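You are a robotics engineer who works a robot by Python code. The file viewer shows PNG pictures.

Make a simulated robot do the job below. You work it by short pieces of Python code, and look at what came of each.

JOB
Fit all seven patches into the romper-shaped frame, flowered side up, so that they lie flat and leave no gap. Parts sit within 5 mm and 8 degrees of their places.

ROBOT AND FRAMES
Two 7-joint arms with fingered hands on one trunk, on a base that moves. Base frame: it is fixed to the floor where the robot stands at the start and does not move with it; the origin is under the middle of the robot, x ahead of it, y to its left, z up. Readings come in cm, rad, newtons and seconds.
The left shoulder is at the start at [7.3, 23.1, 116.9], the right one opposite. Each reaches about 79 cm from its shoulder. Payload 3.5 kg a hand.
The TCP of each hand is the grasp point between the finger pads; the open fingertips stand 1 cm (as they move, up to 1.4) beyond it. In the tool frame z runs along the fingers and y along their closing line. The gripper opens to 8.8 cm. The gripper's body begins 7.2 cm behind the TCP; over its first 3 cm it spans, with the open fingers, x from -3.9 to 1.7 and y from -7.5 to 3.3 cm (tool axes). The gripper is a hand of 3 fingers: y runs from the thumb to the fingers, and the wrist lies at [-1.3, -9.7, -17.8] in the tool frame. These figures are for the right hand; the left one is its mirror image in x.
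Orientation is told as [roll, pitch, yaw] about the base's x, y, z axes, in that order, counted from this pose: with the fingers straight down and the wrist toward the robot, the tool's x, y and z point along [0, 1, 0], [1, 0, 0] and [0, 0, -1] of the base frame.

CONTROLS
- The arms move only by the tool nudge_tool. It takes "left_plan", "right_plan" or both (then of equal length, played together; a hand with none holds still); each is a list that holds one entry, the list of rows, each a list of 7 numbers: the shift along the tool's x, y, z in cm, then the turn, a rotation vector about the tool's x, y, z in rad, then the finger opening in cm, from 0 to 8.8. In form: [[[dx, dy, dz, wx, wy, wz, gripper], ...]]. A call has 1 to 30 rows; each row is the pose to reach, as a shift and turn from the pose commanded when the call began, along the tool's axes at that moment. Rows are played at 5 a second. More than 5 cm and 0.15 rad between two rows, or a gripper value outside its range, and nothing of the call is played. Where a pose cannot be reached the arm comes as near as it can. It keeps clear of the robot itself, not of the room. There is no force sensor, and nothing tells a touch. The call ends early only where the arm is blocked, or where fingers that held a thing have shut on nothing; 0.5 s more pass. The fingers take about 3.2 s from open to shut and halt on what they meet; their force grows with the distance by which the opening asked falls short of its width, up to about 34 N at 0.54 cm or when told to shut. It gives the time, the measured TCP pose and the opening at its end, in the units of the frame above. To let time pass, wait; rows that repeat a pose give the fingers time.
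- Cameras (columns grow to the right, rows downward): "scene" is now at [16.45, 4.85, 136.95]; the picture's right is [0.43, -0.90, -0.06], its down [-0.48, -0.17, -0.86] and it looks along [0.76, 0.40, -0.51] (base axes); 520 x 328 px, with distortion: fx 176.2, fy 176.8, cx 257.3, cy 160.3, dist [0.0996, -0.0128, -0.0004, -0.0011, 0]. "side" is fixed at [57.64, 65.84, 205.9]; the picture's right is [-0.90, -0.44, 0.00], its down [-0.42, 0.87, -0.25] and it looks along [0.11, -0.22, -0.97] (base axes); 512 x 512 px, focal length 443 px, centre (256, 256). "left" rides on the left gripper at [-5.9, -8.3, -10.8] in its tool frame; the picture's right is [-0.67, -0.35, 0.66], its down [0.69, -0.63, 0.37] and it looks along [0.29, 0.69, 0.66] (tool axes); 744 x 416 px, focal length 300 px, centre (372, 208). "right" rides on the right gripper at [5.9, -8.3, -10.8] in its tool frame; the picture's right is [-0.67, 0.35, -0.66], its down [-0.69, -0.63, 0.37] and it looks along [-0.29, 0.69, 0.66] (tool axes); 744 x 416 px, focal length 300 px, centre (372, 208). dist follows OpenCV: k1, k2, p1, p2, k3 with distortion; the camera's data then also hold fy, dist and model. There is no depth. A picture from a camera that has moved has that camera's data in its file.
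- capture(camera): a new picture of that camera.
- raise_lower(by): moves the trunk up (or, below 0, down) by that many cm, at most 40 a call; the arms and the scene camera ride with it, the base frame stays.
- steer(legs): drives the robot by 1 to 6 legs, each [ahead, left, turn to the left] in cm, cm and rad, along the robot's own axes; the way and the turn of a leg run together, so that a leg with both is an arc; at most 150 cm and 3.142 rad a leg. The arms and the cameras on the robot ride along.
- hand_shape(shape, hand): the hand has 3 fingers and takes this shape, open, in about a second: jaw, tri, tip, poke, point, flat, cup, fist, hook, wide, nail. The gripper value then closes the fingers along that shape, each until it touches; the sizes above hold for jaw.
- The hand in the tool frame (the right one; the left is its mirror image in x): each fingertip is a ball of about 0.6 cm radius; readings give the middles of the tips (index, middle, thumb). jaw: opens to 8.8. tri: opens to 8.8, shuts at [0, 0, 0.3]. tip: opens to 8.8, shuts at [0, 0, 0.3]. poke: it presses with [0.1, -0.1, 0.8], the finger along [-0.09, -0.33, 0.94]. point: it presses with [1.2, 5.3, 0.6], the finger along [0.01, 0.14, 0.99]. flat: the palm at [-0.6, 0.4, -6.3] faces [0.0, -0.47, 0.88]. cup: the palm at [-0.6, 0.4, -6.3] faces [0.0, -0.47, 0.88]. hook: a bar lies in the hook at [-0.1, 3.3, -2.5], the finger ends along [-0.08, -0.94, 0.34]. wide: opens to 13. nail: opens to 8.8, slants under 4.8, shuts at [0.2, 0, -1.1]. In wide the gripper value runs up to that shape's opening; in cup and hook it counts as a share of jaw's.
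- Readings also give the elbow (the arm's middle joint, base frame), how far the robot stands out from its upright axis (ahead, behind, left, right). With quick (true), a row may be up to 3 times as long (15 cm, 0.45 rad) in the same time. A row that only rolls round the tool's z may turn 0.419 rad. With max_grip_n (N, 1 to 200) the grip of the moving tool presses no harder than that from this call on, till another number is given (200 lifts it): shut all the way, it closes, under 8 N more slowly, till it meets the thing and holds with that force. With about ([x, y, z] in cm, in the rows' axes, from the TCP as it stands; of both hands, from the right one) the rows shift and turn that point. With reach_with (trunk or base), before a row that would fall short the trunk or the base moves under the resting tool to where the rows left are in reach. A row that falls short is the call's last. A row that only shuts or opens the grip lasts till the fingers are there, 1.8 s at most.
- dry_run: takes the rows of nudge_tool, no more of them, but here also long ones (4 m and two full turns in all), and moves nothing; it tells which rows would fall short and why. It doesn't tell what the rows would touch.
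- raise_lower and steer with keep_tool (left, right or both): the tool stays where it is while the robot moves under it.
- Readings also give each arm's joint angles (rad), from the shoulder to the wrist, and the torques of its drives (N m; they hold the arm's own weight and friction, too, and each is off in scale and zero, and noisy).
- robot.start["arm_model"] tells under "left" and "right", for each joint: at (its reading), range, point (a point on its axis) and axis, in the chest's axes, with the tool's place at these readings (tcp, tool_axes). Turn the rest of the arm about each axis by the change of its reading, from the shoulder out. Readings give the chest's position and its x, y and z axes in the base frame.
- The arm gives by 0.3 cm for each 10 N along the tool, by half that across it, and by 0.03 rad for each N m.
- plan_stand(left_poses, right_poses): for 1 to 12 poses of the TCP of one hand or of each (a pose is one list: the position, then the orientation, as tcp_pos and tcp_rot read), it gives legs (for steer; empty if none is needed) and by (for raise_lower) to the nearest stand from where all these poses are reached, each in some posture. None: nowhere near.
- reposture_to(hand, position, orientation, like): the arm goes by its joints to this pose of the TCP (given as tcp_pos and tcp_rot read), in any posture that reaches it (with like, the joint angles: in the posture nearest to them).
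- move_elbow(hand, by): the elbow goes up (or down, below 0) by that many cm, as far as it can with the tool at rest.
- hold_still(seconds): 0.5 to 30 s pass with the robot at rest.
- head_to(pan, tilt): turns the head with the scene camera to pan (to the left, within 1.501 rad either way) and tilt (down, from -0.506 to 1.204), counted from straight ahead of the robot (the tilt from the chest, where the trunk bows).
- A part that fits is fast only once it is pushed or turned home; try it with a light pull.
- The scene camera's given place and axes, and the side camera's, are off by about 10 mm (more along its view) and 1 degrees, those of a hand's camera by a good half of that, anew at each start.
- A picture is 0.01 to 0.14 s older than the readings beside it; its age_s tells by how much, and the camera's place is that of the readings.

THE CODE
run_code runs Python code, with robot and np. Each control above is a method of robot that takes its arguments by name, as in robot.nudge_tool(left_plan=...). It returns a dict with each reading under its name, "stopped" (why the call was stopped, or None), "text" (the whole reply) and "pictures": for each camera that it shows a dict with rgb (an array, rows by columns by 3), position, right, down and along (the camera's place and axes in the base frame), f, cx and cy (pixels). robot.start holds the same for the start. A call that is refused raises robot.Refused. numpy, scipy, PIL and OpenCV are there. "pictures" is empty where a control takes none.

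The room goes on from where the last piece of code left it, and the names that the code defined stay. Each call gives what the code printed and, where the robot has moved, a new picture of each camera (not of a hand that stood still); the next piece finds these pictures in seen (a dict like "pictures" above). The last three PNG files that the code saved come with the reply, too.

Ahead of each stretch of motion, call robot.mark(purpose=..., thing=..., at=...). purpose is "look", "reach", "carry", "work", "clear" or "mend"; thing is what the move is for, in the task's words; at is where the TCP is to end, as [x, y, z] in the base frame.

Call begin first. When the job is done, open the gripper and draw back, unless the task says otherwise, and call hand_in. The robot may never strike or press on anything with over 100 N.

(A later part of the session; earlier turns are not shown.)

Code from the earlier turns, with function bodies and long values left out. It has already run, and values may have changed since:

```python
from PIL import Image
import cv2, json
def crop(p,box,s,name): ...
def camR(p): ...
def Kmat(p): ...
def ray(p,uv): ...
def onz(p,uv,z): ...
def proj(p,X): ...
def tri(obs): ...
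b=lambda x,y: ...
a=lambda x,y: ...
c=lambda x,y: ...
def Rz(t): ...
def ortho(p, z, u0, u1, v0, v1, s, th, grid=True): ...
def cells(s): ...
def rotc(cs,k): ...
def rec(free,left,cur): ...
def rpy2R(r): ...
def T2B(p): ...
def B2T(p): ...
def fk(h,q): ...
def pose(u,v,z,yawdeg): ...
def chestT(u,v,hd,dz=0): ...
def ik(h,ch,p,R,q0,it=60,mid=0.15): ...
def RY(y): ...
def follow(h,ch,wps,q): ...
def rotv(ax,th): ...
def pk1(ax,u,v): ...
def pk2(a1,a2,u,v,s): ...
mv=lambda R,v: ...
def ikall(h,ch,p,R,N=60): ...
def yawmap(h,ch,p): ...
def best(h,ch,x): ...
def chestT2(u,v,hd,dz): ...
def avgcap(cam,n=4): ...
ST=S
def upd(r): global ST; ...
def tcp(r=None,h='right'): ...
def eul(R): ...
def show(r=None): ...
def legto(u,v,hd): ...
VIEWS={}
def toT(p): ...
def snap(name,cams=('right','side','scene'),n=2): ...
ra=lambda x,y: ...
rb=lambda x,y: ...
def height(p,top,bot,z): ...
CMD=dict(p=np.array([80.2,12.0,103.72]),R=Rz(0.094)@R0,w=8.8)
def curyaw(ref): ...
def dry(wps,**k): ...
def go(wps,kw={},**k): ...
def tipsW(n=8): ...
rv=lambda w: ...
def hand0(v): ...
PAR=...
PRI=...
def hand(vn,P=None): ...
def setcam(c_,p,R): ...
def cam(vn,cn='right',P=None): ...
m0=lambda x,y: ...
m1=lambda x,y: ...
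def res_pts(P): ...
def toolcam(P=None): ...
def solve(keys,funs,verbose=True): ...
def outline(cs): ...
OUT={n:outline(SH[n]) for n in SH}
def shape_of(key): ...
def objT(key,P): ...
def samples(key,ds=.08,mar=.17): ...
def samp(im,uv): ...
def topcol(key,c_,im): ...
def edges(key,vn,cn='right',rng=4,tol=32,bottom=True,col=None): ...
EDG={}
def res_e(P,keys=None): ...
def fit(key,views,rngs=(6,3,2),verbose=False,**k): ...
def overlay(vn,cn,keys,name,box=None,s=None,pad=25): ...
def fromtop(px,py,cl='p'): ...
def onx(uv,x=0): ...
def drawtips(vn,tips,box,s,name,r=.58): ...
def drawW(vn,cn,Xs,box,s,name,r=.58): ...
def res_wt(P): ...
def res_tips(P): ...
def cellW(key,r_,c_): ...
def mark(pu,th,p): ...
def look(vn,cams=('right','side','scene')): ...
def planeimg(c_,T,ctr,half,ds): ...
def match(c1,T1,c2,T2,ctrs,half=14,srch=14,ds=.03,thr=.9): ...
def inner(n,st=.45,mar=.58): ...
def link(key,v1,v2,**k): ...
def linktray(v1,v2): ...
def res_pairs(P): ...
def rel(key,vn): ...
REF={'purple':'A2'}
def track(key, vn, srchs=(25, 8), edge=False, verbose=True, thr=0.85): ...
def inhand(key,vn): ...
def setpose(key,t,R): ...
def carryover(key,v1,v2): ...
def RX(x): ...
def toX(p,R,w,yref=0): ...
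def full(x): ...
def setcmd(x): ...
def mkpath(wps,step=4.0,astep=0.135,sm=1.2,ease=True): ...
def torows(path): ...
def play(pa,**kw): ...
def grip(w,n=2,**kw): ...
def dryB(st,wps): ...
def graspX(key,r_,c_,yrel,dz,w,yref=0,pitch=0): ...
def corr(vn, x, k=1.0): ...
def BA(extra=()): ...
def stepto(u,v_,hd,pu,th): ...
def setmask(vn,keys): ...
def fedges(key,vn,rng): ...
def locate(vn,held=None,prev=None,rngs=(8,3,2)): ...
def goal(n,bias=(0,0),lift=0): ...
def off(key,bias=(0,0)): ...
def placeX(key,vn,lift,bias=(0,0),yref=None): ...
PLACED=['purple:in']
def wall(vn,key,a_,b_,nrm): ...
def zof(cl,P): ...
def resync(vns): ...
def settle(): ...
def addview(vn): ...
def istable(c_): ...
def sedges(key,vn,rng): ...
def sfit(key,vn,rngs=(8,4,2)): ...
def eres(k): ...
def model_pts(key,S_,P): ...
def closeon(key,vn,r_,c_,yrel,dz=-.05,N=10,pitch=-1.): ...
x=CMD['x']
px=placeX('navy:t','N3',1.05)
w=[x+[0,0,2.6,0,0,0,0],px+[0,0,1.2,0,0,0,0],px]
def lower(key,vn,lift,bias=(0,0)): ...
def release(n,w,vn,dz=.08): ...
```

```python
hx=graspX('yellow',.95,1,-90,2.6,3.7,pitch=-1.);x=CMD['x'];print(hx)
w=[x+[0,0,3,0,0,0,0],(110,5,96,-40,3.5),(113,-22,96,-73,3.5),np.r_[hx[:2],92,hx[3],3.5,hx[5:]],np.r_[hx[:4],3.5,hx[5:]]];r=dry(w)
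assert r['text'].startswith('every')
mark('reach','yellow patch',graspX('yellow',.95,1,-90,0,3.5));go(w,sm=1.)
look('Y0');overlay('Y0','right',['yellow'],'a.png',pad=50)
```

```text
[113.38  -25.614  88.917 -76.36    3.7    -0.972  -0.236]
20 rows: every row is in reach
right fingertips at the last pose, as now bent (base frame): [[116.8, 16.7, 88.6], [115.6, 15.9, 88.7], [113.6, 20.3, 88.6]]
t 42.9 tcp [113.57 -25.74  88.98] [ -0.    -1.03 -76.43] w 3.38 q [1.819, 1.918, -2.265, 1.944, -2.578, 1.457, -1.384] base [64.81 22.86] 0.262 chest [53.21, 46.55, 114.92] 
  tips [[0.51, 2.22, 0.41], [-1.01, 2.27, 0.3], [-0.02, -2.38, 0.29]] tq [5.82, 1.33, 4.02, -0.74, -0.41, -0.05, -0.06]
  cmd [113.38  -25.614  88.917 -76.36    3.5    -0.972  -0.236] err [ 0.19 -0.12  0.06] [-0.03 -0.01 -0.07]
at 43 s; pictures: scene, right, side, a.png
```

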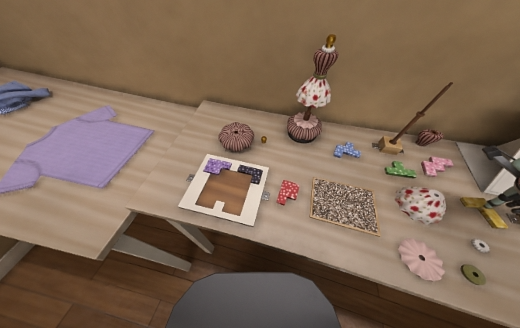

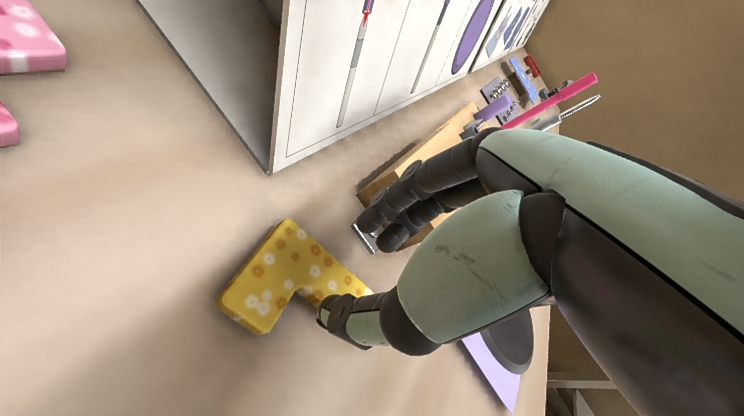

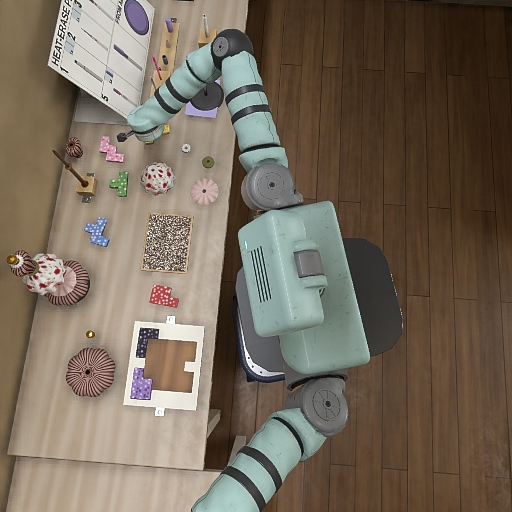

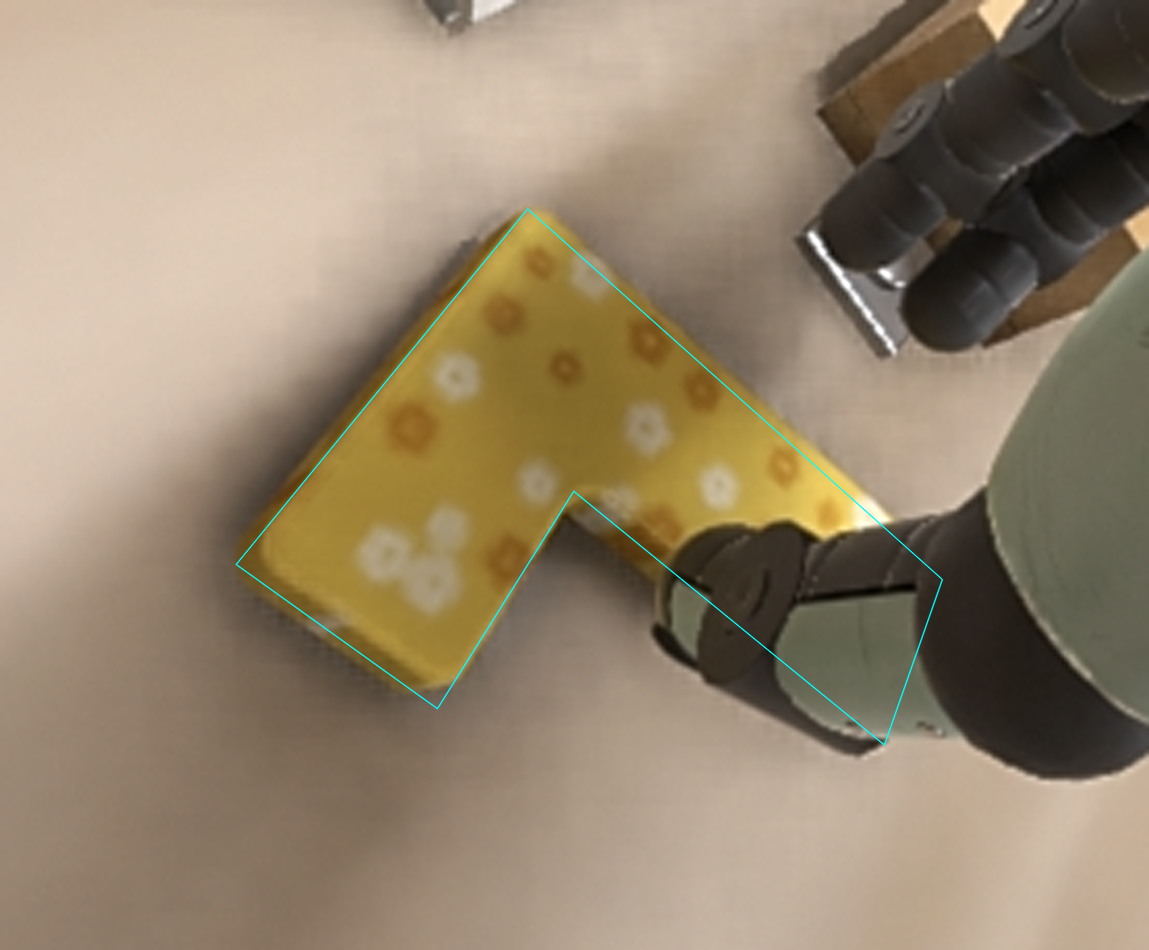

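```python
def istable(c_): return c_[0]>30 and .72<c_[1]/c_[0]<1.0 and .55<c_[2]/c_[0]<.97 and c_[2]<c_[1]+3
def planeimg(c_,T,ctr,half,ds):
    g=np.arange(-half,half+1)*ds;A_,B_=np.meshgrid(g,g,indexing='ij');X=T[0]+np.stack([A_+ctr[0],B_+ctr[1],0*A_],-1).reshape(-1,3)@T[1].T
    uv=proj(c_,X).reshape(A_.shape+(2,)).astype(np.float32)-.5
    if 'flt' not in c_: c_['flt']=c_['rgb'].astype(np.float32)
    H,W=c_['flt'].shape[:2]
    if uv.min()<0 or uv[...,0].max()>W-1 or uv[...,1].max()>H-1 or (X[0]-c_['position'])@c_['along']<1:return None
    im=cv2.remap(c_['flt'],uv[...,0],uv[...,1],cv2.INTER_CUBIC);return im-im.mean((0,1))
sfit('yellow','Y0',(8,4,2,2));overlay('Y0','right',['yellow'],'a.png',pad=50)
PAR['yellow:t']=np.r_[PAR['yellow'],0,0,0];PRI['yellow:t']=(PAR['yellow:t'].copy(),np.array([9,9,9,.3,.002,.002]));sfit('yellow:t','Y0',(2,2));EDG.pop(('yellow:t','Y0','right'));PRI.pop('yellow:t')
rel('yellow','Y0')
```

```text
('yellow', 'Y0', 'right') [115.205 -22.652   0.25 ] {(0, 0): (13, -0.77), (1, 0): (1, -1.08), (1, 1): (3, 0.39), (3, 0): (38, 0.05), (4, 0): (20, 0.16), (4, 1): (32, -0.49), (5, 0): (12, -0.47), (5, 1): (11, 0.27)}
('yellow:t', 'Y0', 'right') [115.211 -22.624   0.247   0.058   0.001  -0.004] {(0, 0): (13, -0.59), (1, 0): (1, -0.98), (1, 1): (3, 0.68), (3, 0): (38, 0.08), (4, 0): (21, 0.16), (4, 1): (32, -0.42), (5, 0): (12, -0.3), (5, 1): (11, 0.44)}
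tips in piece axes [[-1.81, -4.83, 2.37], [-3.33, -4.86, 2.48], [-2.28, -0.22, 2.4]] tcp [-2.291 -2.596  2.735] rot [ -0.01  -1.11 -90.74]
at 43 s; pictures: a.png
```

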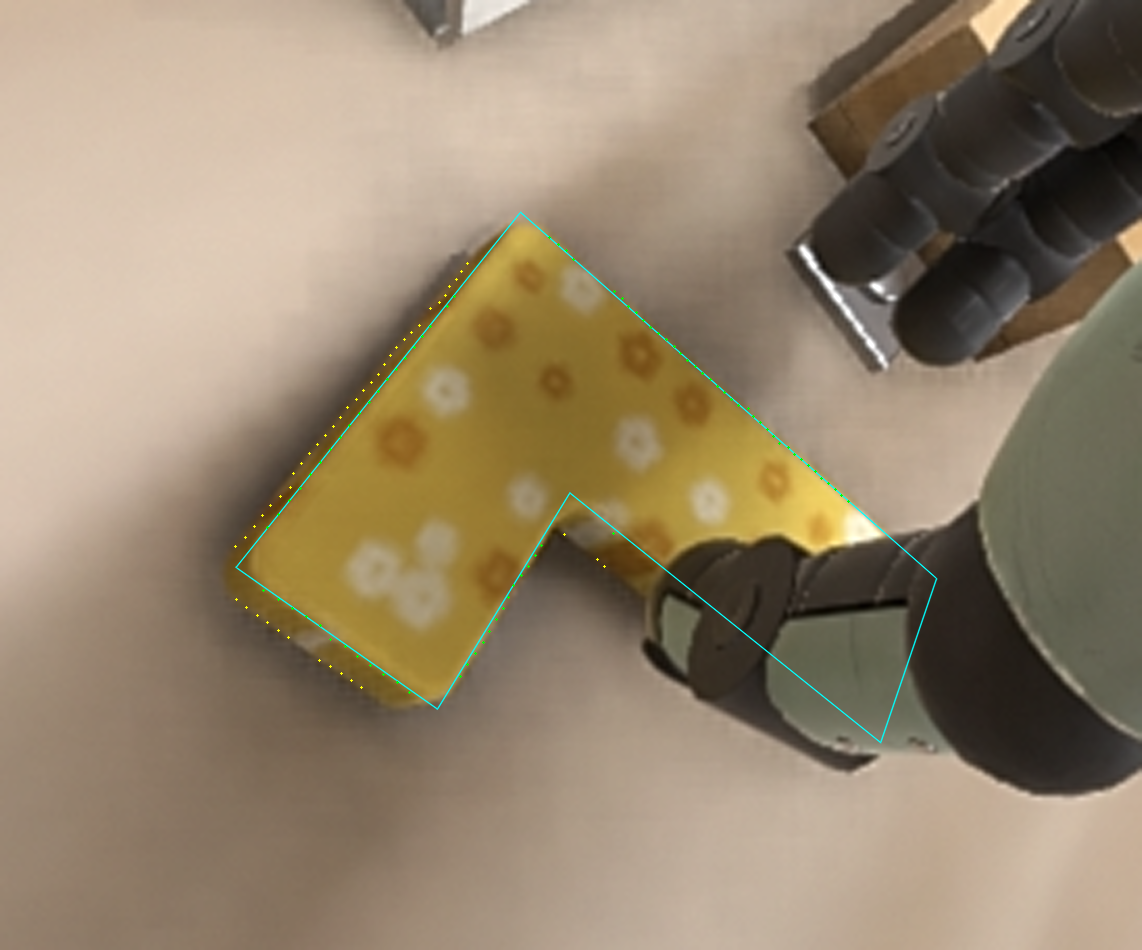

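```python
PAR['v_Y0'][2]=-.055;sfit('yellow','Y0',(2,));REF['yellow']='Y0'
gx=corr('Y0',graspX('yellow',.97,1,-90,0.,3.5,yref=-76,pitch=-1.));go([gx],step=1.3)
look('Y1',('right',));PAR['yellow:t']=np.r_[PAR['yellow'],0,0,0];m=track('yellow:t','Y1');rel('yellow:t','Y1')
assert m is not None
closeon('yellow:t','Y1',.97,1,-90,dz=0.)
look('Y2',('right',));track('yellow:t','Y2');rel('yellow:t','Y2');overlay('Y2','right',['yellow:t'],'a.png',pad=50)
```

```text
('yellow', 'Y0', 'right') [115.21  -22.629   0.246] {(0, 0): (13, -0.6), (1, 0): (1, -0.96), (1, 1): (3, 1.38), (3, 0): (38, 0.13), (4, 0): (20, 0.16), (4, 1): (32, -0.55), (5, 0): (12, -0.26), (5, 1): (12, 0.44)}
t 44.4 tcp [113.4  -25.47  86.28] [ -0.17  -0.97 -75.74] w 3.38 q [1.744, 1.852, -2.293, 1.922, -2.571, 1.358, -1.264] base [64.81 22.86] 0.262 chest [53.21, 46.55, 114.92] 
  tips [[0.51, 2.22, 0.41], [-1.01, 2.27, 0.3], [-0.02, -2.38, 0.29]] tq [6.54, 2.05, 3.48, -0.89, -0.25, -0.11, -0.13]
  cmd [113.153 -25.643  86.238 -75.814   3.5    -0.864  -0.233] err [0.25 0.17 0.04] [-0.12  0.16  0.07]
yellow:t [115.247 -22.584] yaw 13.96 (np.float64(0.005), array([-0.6 , -0.03])) n 34 med px 0.28
tips in piece axes [[-1.89, -4.68, -0.43], [-3.41, -4.74, -0.31], [-2.44, -0.08, -0.34]] tcp [-2.412 -2.459 -0.033] rot [ -0.11  -0.42 -89.77]
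last shift [-0.072 -0.161  0.034]
t 46.1 tcp [113.41 -25.84  86.27] [ -0.06  -0.97 -75.74] w 1.83 q [1.744, 1.857, -2.293, 1.92, -2.573, 1.354, -1.267] base [64.81 22.86] 0.262 chest [53.2, 46.55, 114.92] 
  tips [[0.55, 1.45, 0.33], [-0.99, 1.56, 0.28], [0.03, -1.78, 0.29]] tq [5.69, 2.15, 3.15, -0.61, -0.31, 0.04, -0.1]
  cmd [113.082 -25.805  86.272 -75.814   0.     -0.864  -0.233] err [ 0.33 -0.04 -0.  ] [-0.09  0.05  0.07]
yellow:t [115.099 -22.32 ] yaw 15.73 (np.float64(0.138), array([0.72, 0.44])) n 31 med px 0.28
tips in piece axes [[-2.01, -4.35, -0.4], [-3.55, -4.42, -0.35], [-2.44, -1.11, -0.46]] tcp [-2.522 -2.88  -0.114] rot [  0.17  -1.77 -91.55]
at 46 s; pictures: scene, right, side, a.png
```

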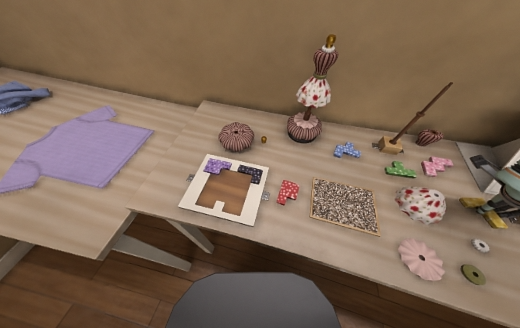

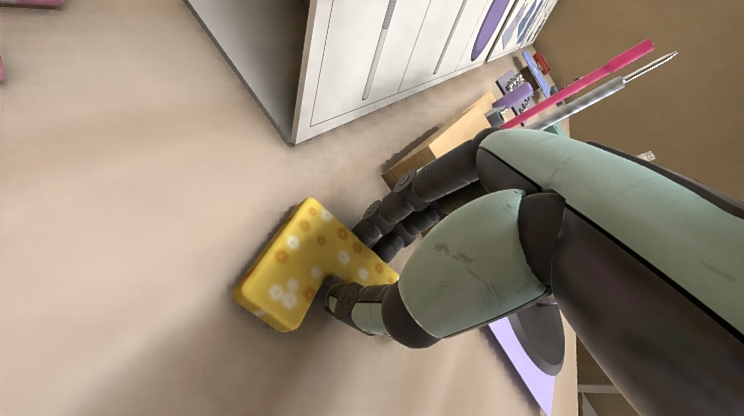

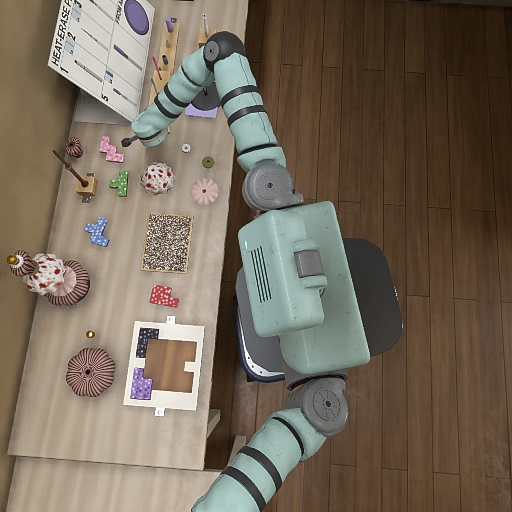

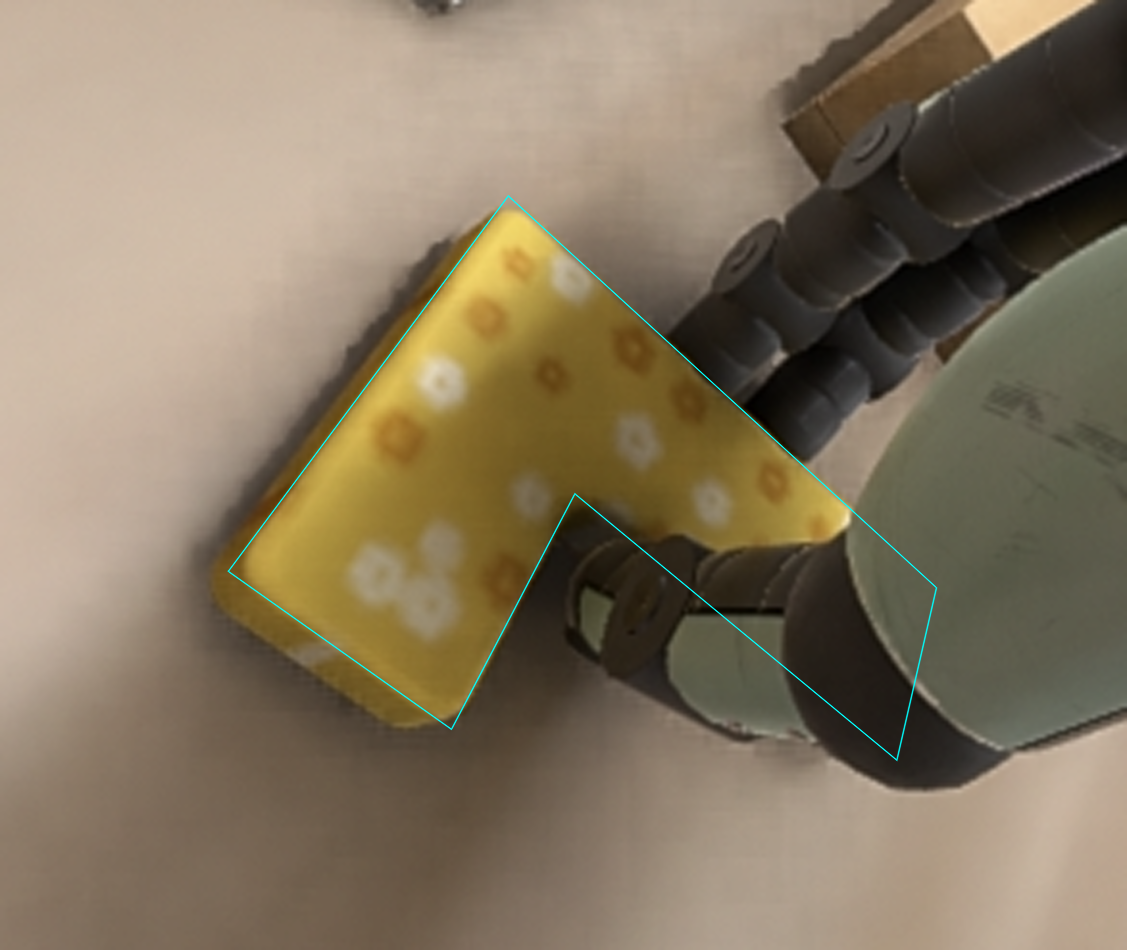

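```python
FEAT={'mode':'chroma'}
def planeimg(c_,T,ctr,half,ds):
    g=np.arange(-half,half+1)*ds;A_,B_=np.meshgrid(g,g,indexing='ij');X=T[0]+np.stack([A_+ctr[0],B_+ctr[1],0*A_],-1).reshape(-1,3)@T[1].T
    uv=proj(c_,X).reshape(A_.shape+(2,)).astype(np.float32)-.5;k='f_'+FEAT['mode']
    if k not in c_:
        l=np.log(c_['rgb'].astype(np.float32)+4)*150;c_[k]=np.ascontiguousarray((l-l.mean(2,keepdims=True))*2 if FEAT['mode']=='chroma' else l)
    H,W=c_[k].shape[:2]
    if uv.min()<0 or uv[...,0].max()>W-1 or uv[...,1].max()>H-1 or (X[0]-c_['position'])@c_['along']<1:return None
    im=cv2.remap(c_[k],uv[...,0],uv[...,1],cv2.INTER_CUBIC);return im-im.mean((0,1))
_track=track
def track(key,*a_,**k):
    FEAT['mode']='log' if shape_of(key) in('navy','purple') else 'chroma';return _track(key,*a_,**k)
track('yellow:t','Y2');rel('yellow:t','Y2')
x=CMD['x'];px=placeX('yellow:t','Y2',1.65,yref=0);px[:3]-=[.1,0,0];print(px)
w=[np.r_[x[0],x[1]+.5,92,x[3:]],(112.5,-21,96,-70,0),(109,3,96,-38,0),np.r_[px[0],px[1]-2,91,px[3:]],px+[0,0,1,0,0,0,0],px];r=dry(w)
assert r['text'].startswith('every')
mark('carry','yellow patch',placeX('yellow:t','Y2',.8,yref=0));go(w,sm=1.)
look('Y3');locate('Y3','yellow:t','Y2');off('yellow:t');rel('yellow:t','Y3')
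def others(vn,keys=None):
    for k in keys or PLACED:
        PAR[k+'2']=PAR[k].copy()
        if track(k+'2',vn,(10,6),verbose=False) is not None:off(k+'2')
others('Y3');overlay('Y3','right',['yellow:t','fin','fout']+PLACED,'a.png',box=(60,60,520,416))
```

```text
yellow:t [115.083 -22.349] yaw 16.06 (np.float64(0.091), array([0.46, 0.32])) n 50 med px 0.11
tips in piece axes [[-2.01, -4.32, -0.36], [-3.55, -4.37, -0.31], [-2.43, -1.07, -0.41]] tcp [-2.514 -2.841 -0.072] rot [  0.12  -1.49 -91.87]
[106.039  41.672  88.355  -1.5     0.      0.078  -1.489]
21 rows: every row is in reach
right fingertips at the last pose, as now bent (base frame): [[84.3, 79.0, 88.1], [84.9, 77.7, 88.2], [81.5, 77.4, 88.1]]
t 51.7 tcp [106.3   41.66  88.39] [ 0.06 -1.2  -1.49] w 1.84 q [2.117, 0.182, -1.969, 1.707, -2.288, 1.433, -1.185] base [64.81 22.86] 0.262 chest [53.09, 46.89, 114.73] 
  tips [[0.55, 1.45, 0.33], [-0.99, 1.56, 0.28], [0.11, -1.81, 0.26]] tq [12.48, 6.25, 3.12, -1.3, -0.39, -0.09, -0.08]
  cmd [106.039  41.672  88.355  -1.5     0.      0.078  -1.489] err [ 0.26 -0.01  0.04] [-0.05  0.29  0.01]
view Y3 [-0.07   0.035 -0.047] [ 0.09 -0.    0.01] n 128 med px 0.07
yellow:t off [0.174 0.051 1.643] turn [-1.84  0.28 -1.78]
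tips in piece axes [[-2.0, -4.31, -0.35], [-3.54, -4.41, -0.35], [-2.44, -1.04, -0.38]] tcp [-2.56  -2.847 -0.079] rot [  2.01  -1.58 -90.11]
purple:in2 off [ 0.    -0.062 -0.042] turn [-0.16 -0.15  0.37]
too few 4
at 52 s; pictures: scene, right, side, a.png
```

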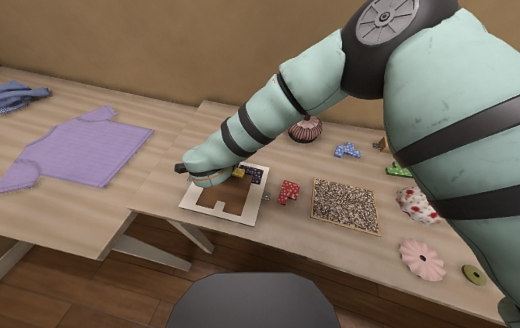

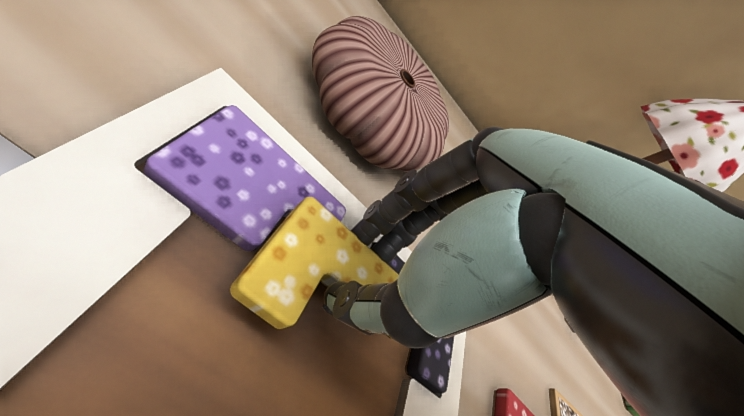

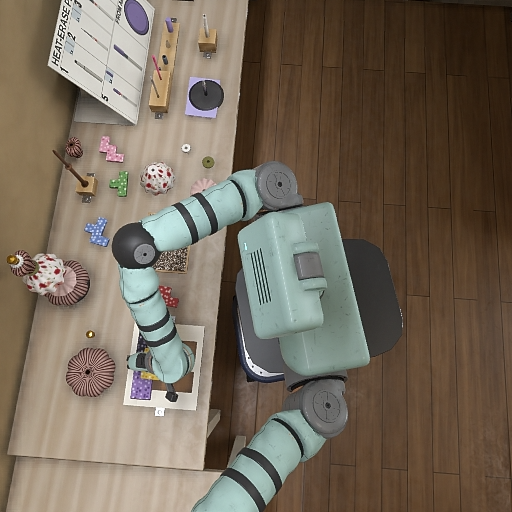

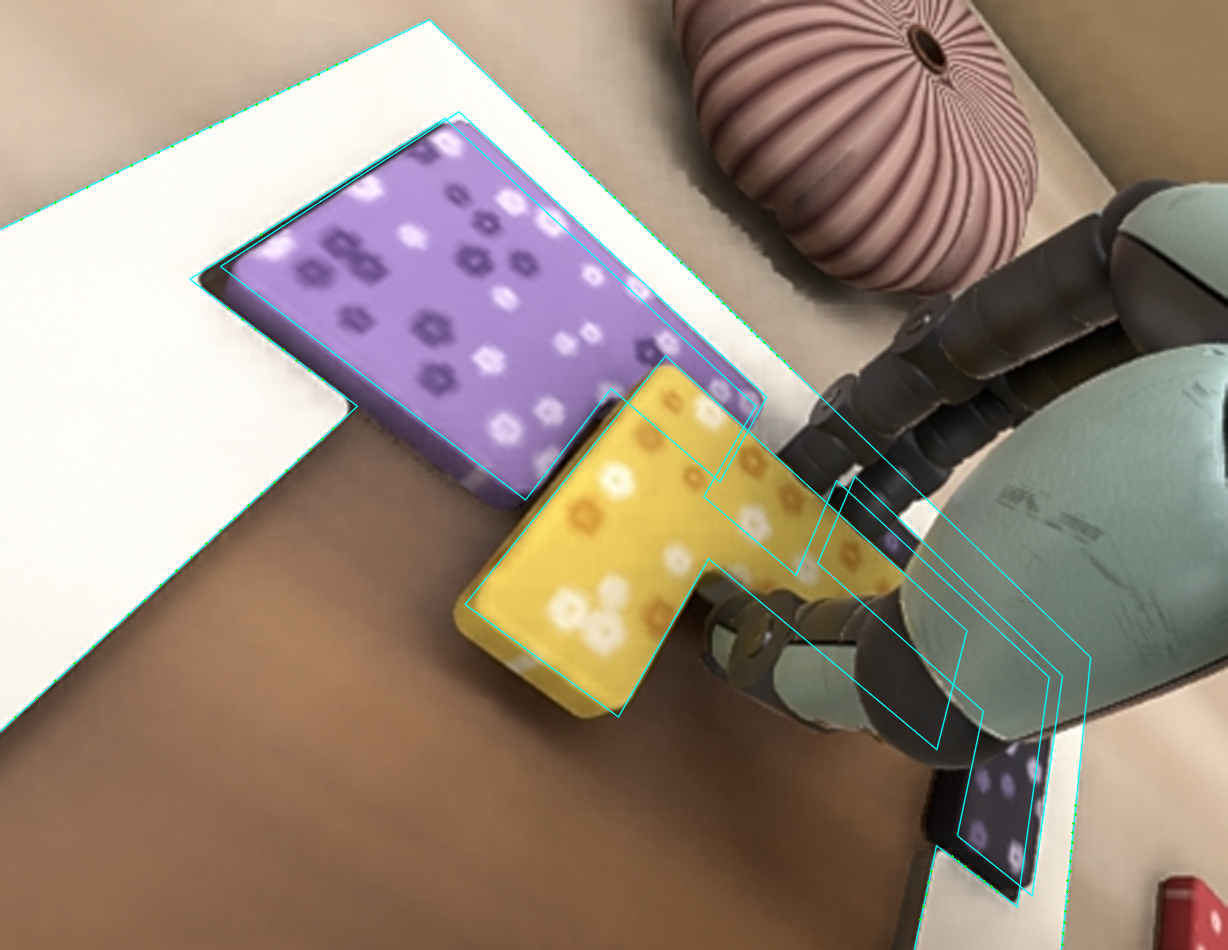

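```python
def poly(n,t,R,o=None):
    V,O,N=OUT[n];return (t+np.c_[V*PAR['c'][0]+O*(o if o is not None else -PAR['g'][0]),0*V[:,0]]@R.T)[:,:2]
def sdist(P_,X):
    A_=P_;B_=np.roll(P_,-1,0);d=B_-A_;X=np.atleast_2d(X)[:,:2];s=np.clip(((X[:,None]-A_)*d).sum(-1)/(d*d).sum(1),0,1);D=np.linalg.norm(X[:,None]-A_-s[...,None]*d,axis=-1).min(1)
    ins=np.array([cv2.pointPolygonTest((P_-100).astype(np.float32),(float(x[0]-100),float(x[1]-100)),False)>0 for x in X]);return np.where(ins,-D,D)
def gaps(n,t,R,byedge=False):
    S_=samples(n,ds=.1,mar=.13);X=t+np.c_[S_[:,:2]*PAR['c'][0]-S_[:,2:4]*PAR['g'][0],0*S_[:,0]]@R.T
    D={k:sdist(poly(shape_of(k),*objT(k,PAR)),X) for k in PLACED if shape_of(k)!=n};D['rim']=-sdist(poly('fin',*objT('fin',PAR),PAR['gf'][0]),X)
    N=(np.c_[S_[:,2:4],0*S_[:,0]]@R.T).round();o={}
    for nm,d in dict(far=(1,0),near=(-1,0),left=(0,1),right=(0,-1)).items():
        k=(N[:,:2]==d).all(1);o[nm]={shape_of(kk):round(float(v_[k].min()),2) for kk,v_ in D.items() if v_[k].min()<.4}
    return o
def minlift(key,vn,bias=(0,0),r_=.58):
    x=placeX(key,vn,0,bias);tp=x[:3]+np.array(ST['right_fingertips'])@RX(x).T;L_=[]
    for p in tp:
        o=[zof('f',PAR)-.6+r_-p[2]]
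        for d,z in [(sdist(poly(shape_of(k),*objT(k,PAR)),p)[0],zof('p',PAR)+PAR['fl'][0]) for k in PLACED]+[(-sdist(poly('fin',*objT('fin',PAR),PAR['gf'][0]),p)[0],zof('f',PAR))]:
            if d<r_:o.append(z+np.sqrt(r_**2-max(d,0)**2)-p[2])
        L_.append(max(o))
    return np.array(L_)
bias=(0.0,0.02);print(gaps('yellow',*goal('yellow',bias)),minlift('yellow:t','Y3',bias))
lf=minlift('yellow:t','Y3',bias).max()
lower('yellow:t','Y3',lf+.03,bias)
look('Y4');locate('Y4','yellow:t','Y3');off('yellow:t');rel('yellow:t','Y4');print(gaps('yellow',*objT('yellow:t',PAR)));others('Y4');overlay('Y4','right',['yellow:t']+PLACED,'a.png',box=(180,130,460,416))
```

```text
{'far': {'purple': 0.21, 'navy': 0.22, 'rim': 0.15}, 'near': {}, 'left': {'purple': 0.11}, 'right': {}} [ 0.335  0.834 -0.229]
shift [-0.16 -0.02 -0.79  1.76  0.    1.89 -0.25]
t 52.5 tcp [105.97  41.74  87.56] [ 1.78 -1.6   0.23] w 1.84 q [2.103, 0.188, -1.979, 1.738, -2.344, 1.407, -1.133] base [64.81 22.86] 0.262 chest [53.09, 46.92, 114.73] 
  tips [[0.55, 1.45, 0.33], [-0.99, 1.56, 0.28], [0.11, -1.81, 0.26]] tq [12.59, 5.59, 3.01, -0.97, -0.34, 0.06, -0.1]
  cmd [105.882  41.655  87.561   0.258   0.      1.966  -1.741] err [ 0.08  0.08 -0.  ] [-0.18  0.14 -0.  ]
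view Y4 [ 0.012 -0.01  -0.032] [ 0.1  -0.01 -0.03] n 131 med px 0.08
yellow:t off [-0.061  0.036  0.974] turn [-0.14 -0.06 -0.02]
tips in piece axes [[-2.0, -4.31, -0.35], [-3.54, -4.41, -0.35], [-2.44, -1.05, -0.39]] tcp [-2.559 -2.847 -0.079] rot [  2.04  -1.59 -90.15]
{'far': {'purple': 0.27, 'navy': 0.28, 'rim': 0.22}, 'near': {}, 'left': {'purple': 0.09}, 'right': {}}
purple:in2 off [-0.012 -0.063 -0.027] turn [-0.04 -0.04  0.37]
too few 3
at 53 s; pictures: scene, right, side, a.png
```

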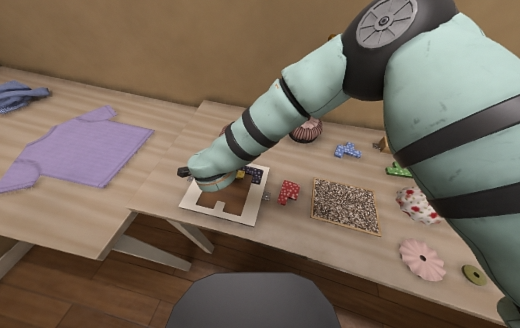

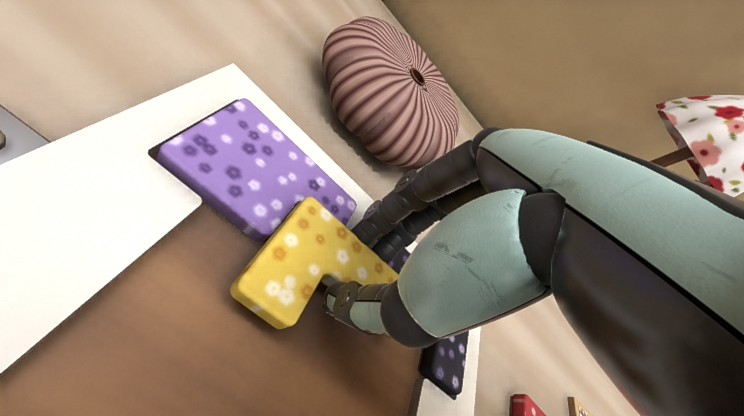

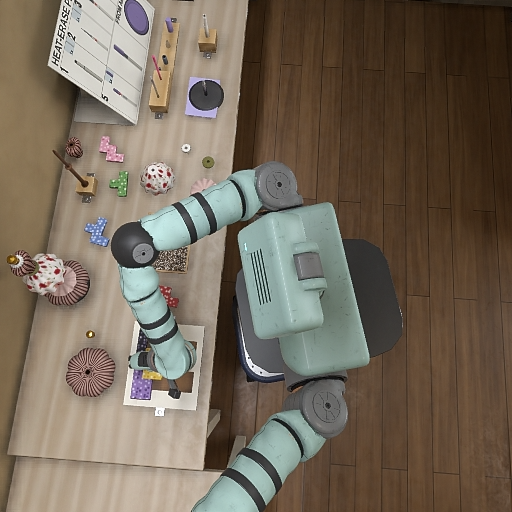

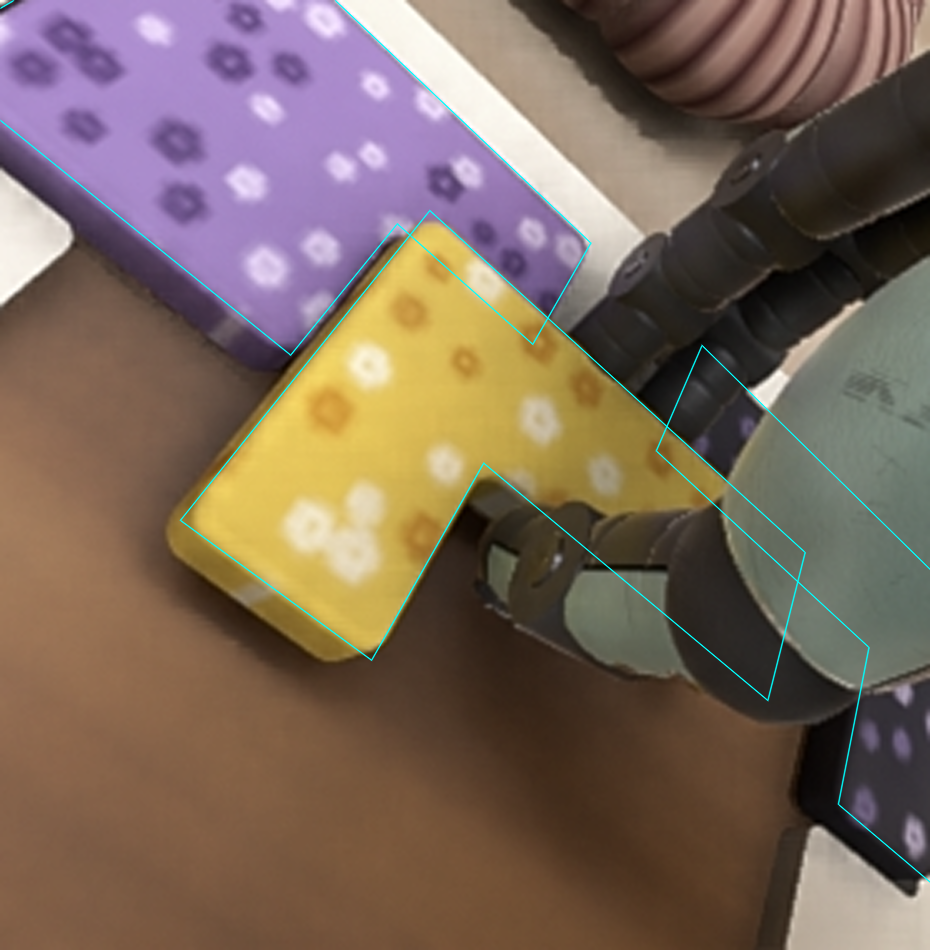

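```python
def release(n,w,vn,dz=.08,pre=None):
    x=CMD['x'].copy();rows=[]
    if pre is not None:x[:len(pre)]+=pre;rows=[x.copy(),x.copy()]
    x[2]+=dz;x[4]=w;mark('clear',n+' patch',x);play(rows+[x,x,x]);look(vn)
    k=n+':in';setpose(k,*goal(n));PLACED.append(k);locate(vn);track(k,vn);off(k);rel(k,vn);print(gaps(n,*objT(k,PAR)));overlay(vn,'right',PLACED,'a.png',box=(150,110,480,416))
release('yellow',3.5,'Y5',dz=0,pre=[.08,0,-.08]);others('Y5',PLACED[:-1])
```

```text
t 54.4 tcp [106.09  41.59  87.48] [ 1.78 -1.6   0.23] w 3.55 q [2.1, 0.187, -1.983, 1.733, -2.346, 1.405, -1.134] base [64.81 22.86] 0.262 chest [53.09, 46.9, 114.73] 
  tips [[0.45, 2.3, 0.27], [-0.84, 2.27, 0.28], [0.03, -2.5, 0.29]] tq [12.88, 5.73, 3.16, -1.16, -0.31, 0.03, -0.06]
  cmd [105.962  41.655  87.481   0.258   3.5     1.966  -1.741] err [ 0.13 -0.06 -0.  ] [-0.18  0.14 -0.  ]
view Y5 [ 0.016  0.065 -0.099] [ 0.08 -0.01  0.01] n 131 med px 0.09
yellow:in [103.218  44.005] yaw 91.09 (np.float64(0.052), array([-0.08,  0.22])) n 52 med px 0.05
yellow:in off [-0.043 -0.138  0.052] turn [-0.08  0.22  0.71]
tips in piece axes [[-1.97, -5.21, 0.52], [-3.26, -5.17, 0.46], [-2.32, -0.41, 0.33]] tcp [-2.395 -2.901  0.696] rot [  1.94  -1.86 -90.87]
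{'far': {'purple': 0.27, 'navy': 0.21, 'rim': 0.18}, 'near': {}, 'left': {'purple': 0.26}, 'right': {}}
purple:in2 off [-0.014 -0.061 -0.03 ] turn [-0.04  0.    0.38]
navy:in2 off [-0.067  0.194  0.042] turn [ 0.74  0.43 -0.45]
at 54 s; pictures: scene, right, side, a.png
```

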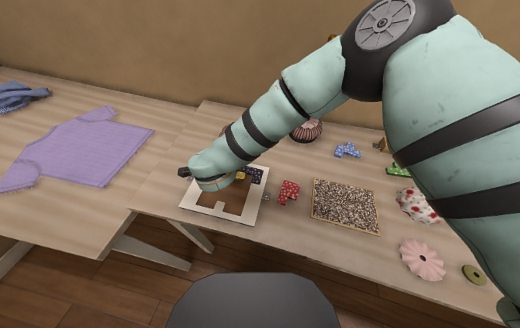

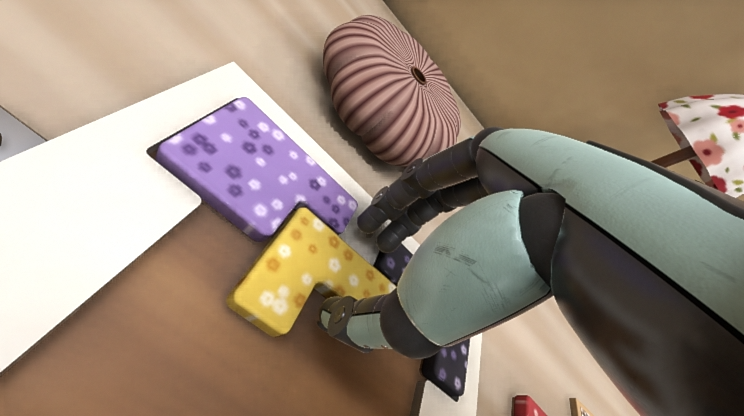

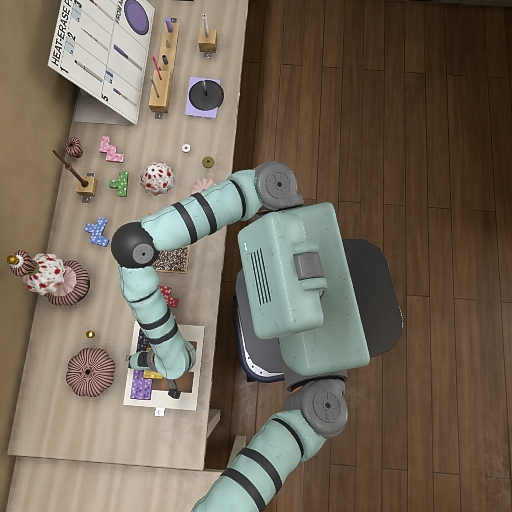

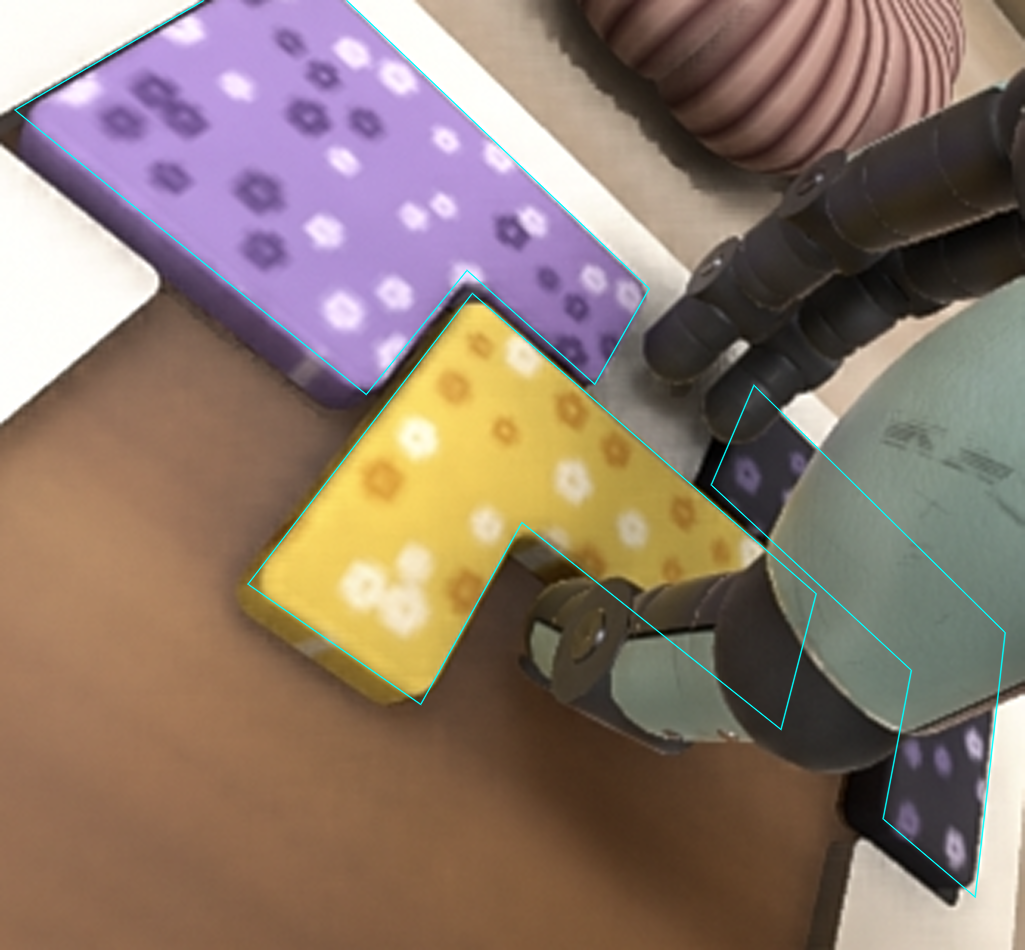

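```python
def tile(items,name,s=9):
    ims=[(255*(cv2.resize(VIEWS[vn]['right']['rgb'][y:y+50,x:x+50],None,fx=s,fy=s,interpolation=cv2.INTER_CUBIC)/255.)**.7).astype(np.uint8) for vn,x,y in items]
    Image.fromarray(np.vstack([np.hstack(ims[:3]),np.hstack(ims[3:6])])).save(name)
tile([('B4',205,125),('B4',265,175),('Y0',25,35),('A3',432,40),('N5',20,145),('C2',550,345)],'a.png')
tile([('A5',255,245),('B5',255,245),('N4',258,212),('N4',330,350),('Y4',222,268),('N5',175,150)],'b.png')
```

```text
at 54 s; pictures: a.png, b.png
```

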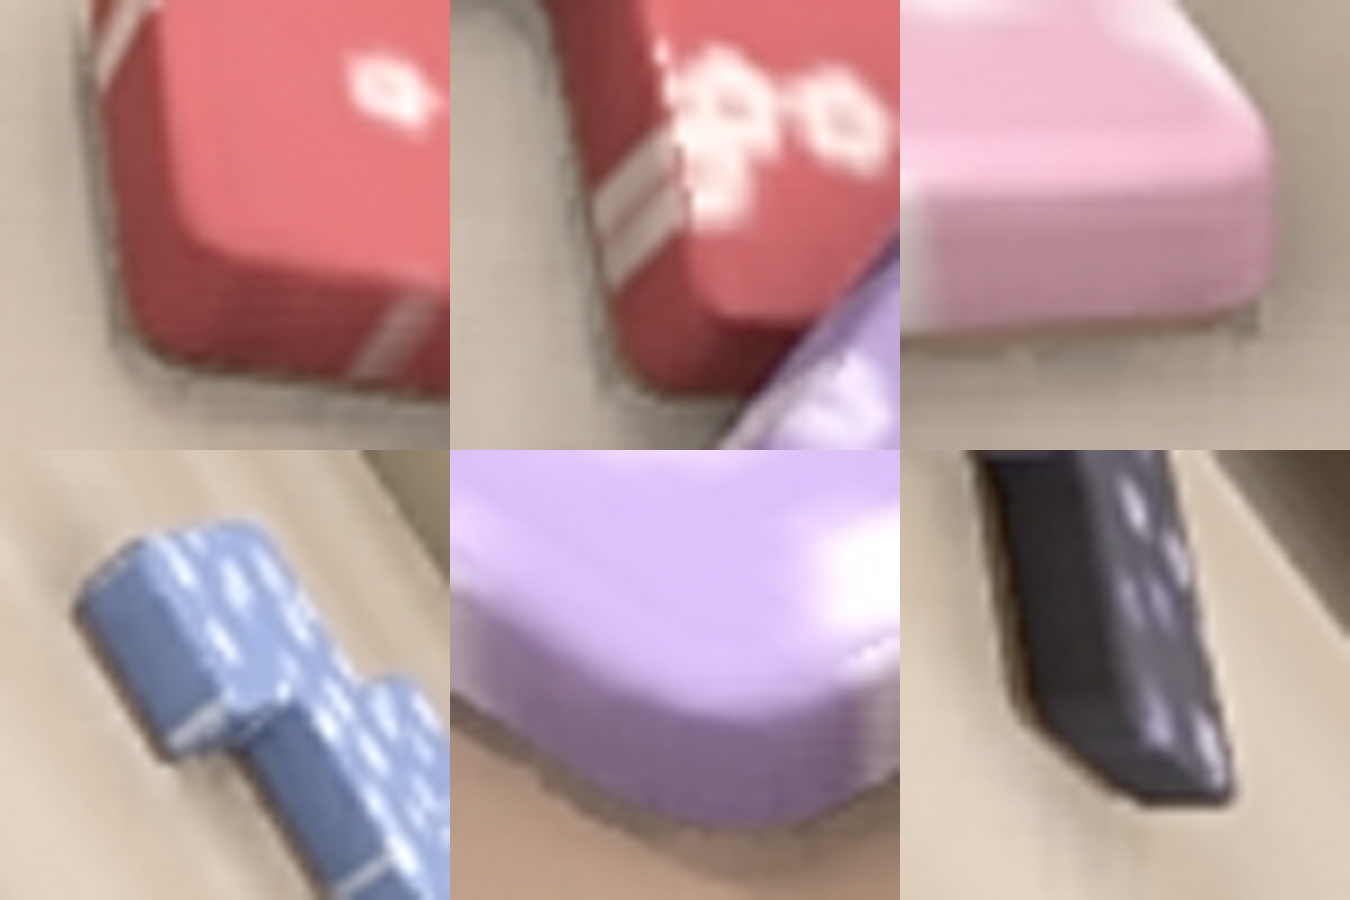

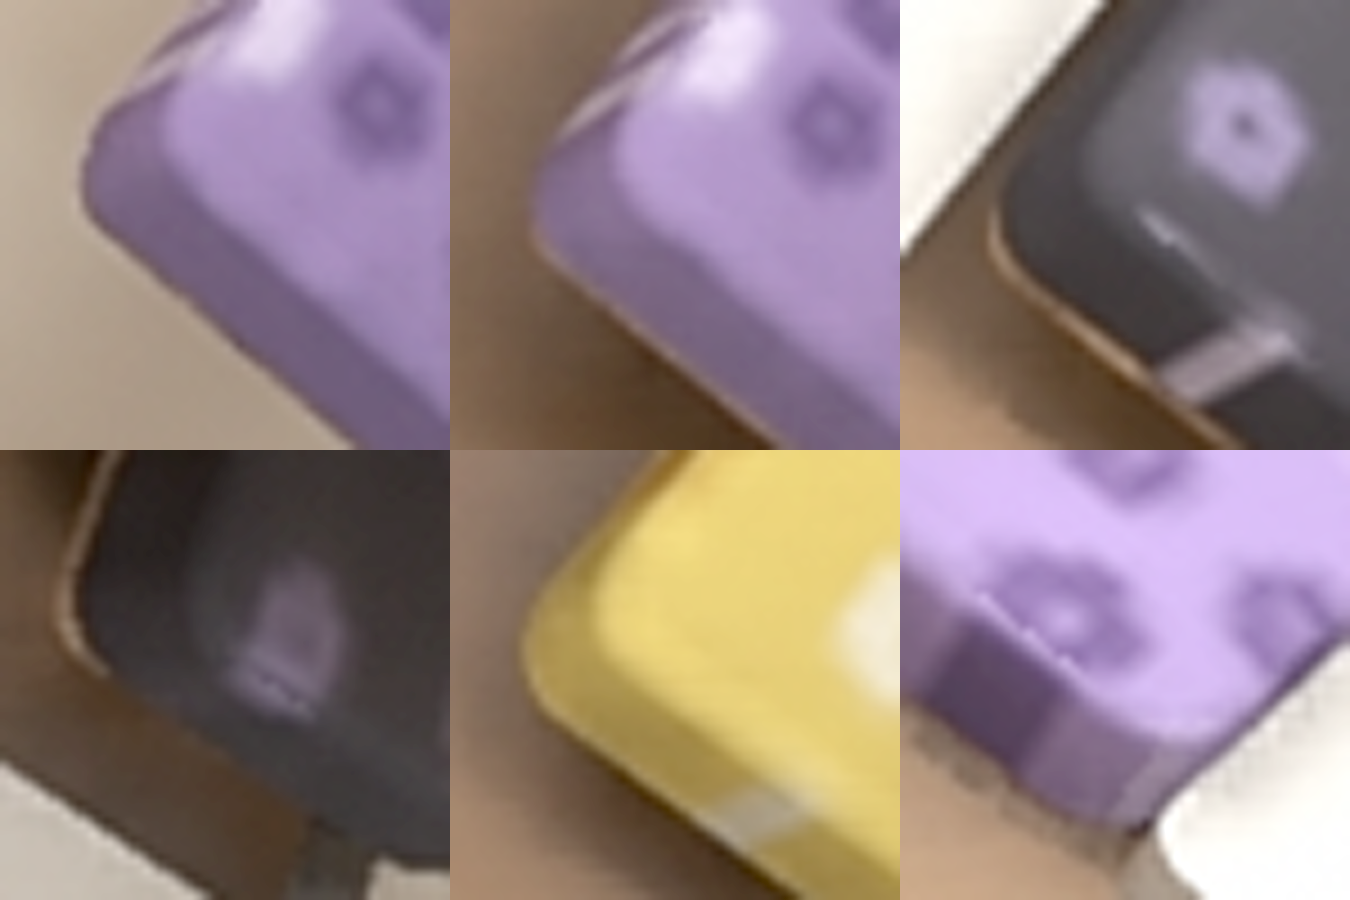

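```python
def frameW(r_,c_,dz=0):
    t,R=objT('fin',PAR);p=t+R@np.array([-r_,-c_,0])*PAR['c'][0];p[2]=zof('p',PAR)+PAR['fl'][0]+dz;return p
def tipX(p,tip,yaw,rx,ry,w):
    x=np.array([0,0,0,yaw,w,rx,ry],float);x[:3]=p-RX(x)@tip;return x
THB=np.array([0,-2.43,.28])
sx=corr('Y5',tipX(frameW(1.2,5,-.27),THB,0,0,-13,3.5));x=CMD['x']
w=[x+[0,0,.9,0,0,0,0],sx+[0,0,1.4,0,0,0,0],sx];r=dry(w,step=2,sm=.3);assert r['text'].startswith('every')
mark('reach','yellow patch',sx);go(w,step=2,sm=.3)
look('Y6');locate('Y6');others('Y6');rel('yellow:in2','Y6');rel('navy:in2','Y6');overlay('Y6','right',PLACED,'a.png',box=(60,60,480,416))
```

```text
6 rows: every row is in reach
right fingertips at the last pose, as now bent (base frame): [[88.5, 75.0, 87.6], [89.0, 73.7, 87.6], [84.3, 72.8, 86.5]]
t 56.0 tcp [107.8   36.4   87.37] [ -0.23 -12.78   0.  ] w 3.55 q [2.154, 0.176, -2.119, 1.908, -2.548, 1.541, -0.953] base [64.81 22.86] 0.262 chest [53.11, 46.89, 114.77] 
  tips [[0.45, 2.3, 0.27], [-0.84, 2.27, 0.28], [0.03, -2.5, 0.29]] tq [12.14, 5.59, 2.65, -1.38, -0.23, 0.21, -0.12]
  cmd [107.512  36.375  87.286   0.016   3.5     0.093 -13.112] err [0.28 0.02 0.08] [-0.31  0.33 -0.07]
view Y6 [-0.019  0.003 -0.057] [ 0.05  0.   -0.03] n 72 med px 0.09
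purple:in2 off [ 0.031 -0.051 -0.052] turn [-0.09  0.13  0.39]
navy:in2 off [ 0.025  0.141 -0.004] turn [-0.16  0.34 -1.04]
yellow:in2 off [ 0.037 -0.152 -0.016] turn [-0.15 -0.08  0.67]
tips in piece axes [[-7.27, -6.72, 0.78], [-8.56, -6.67, 0.76], [-7.6, -2.03, -0.3]] tcp [-7.676 -4.409  0.535] rot [  0.05 -12.67 -91.17]
tips in piece axes [[1.57, -2.27, 0.8], [1.55, -3.56, 0.78], [-3.1, -2.74, -0.31]] tcp [-0.728 -2.745  0.542] rot [  0.06 -13.09   0.54]
at 56 s; pictures: scene, right, side, a.png
```

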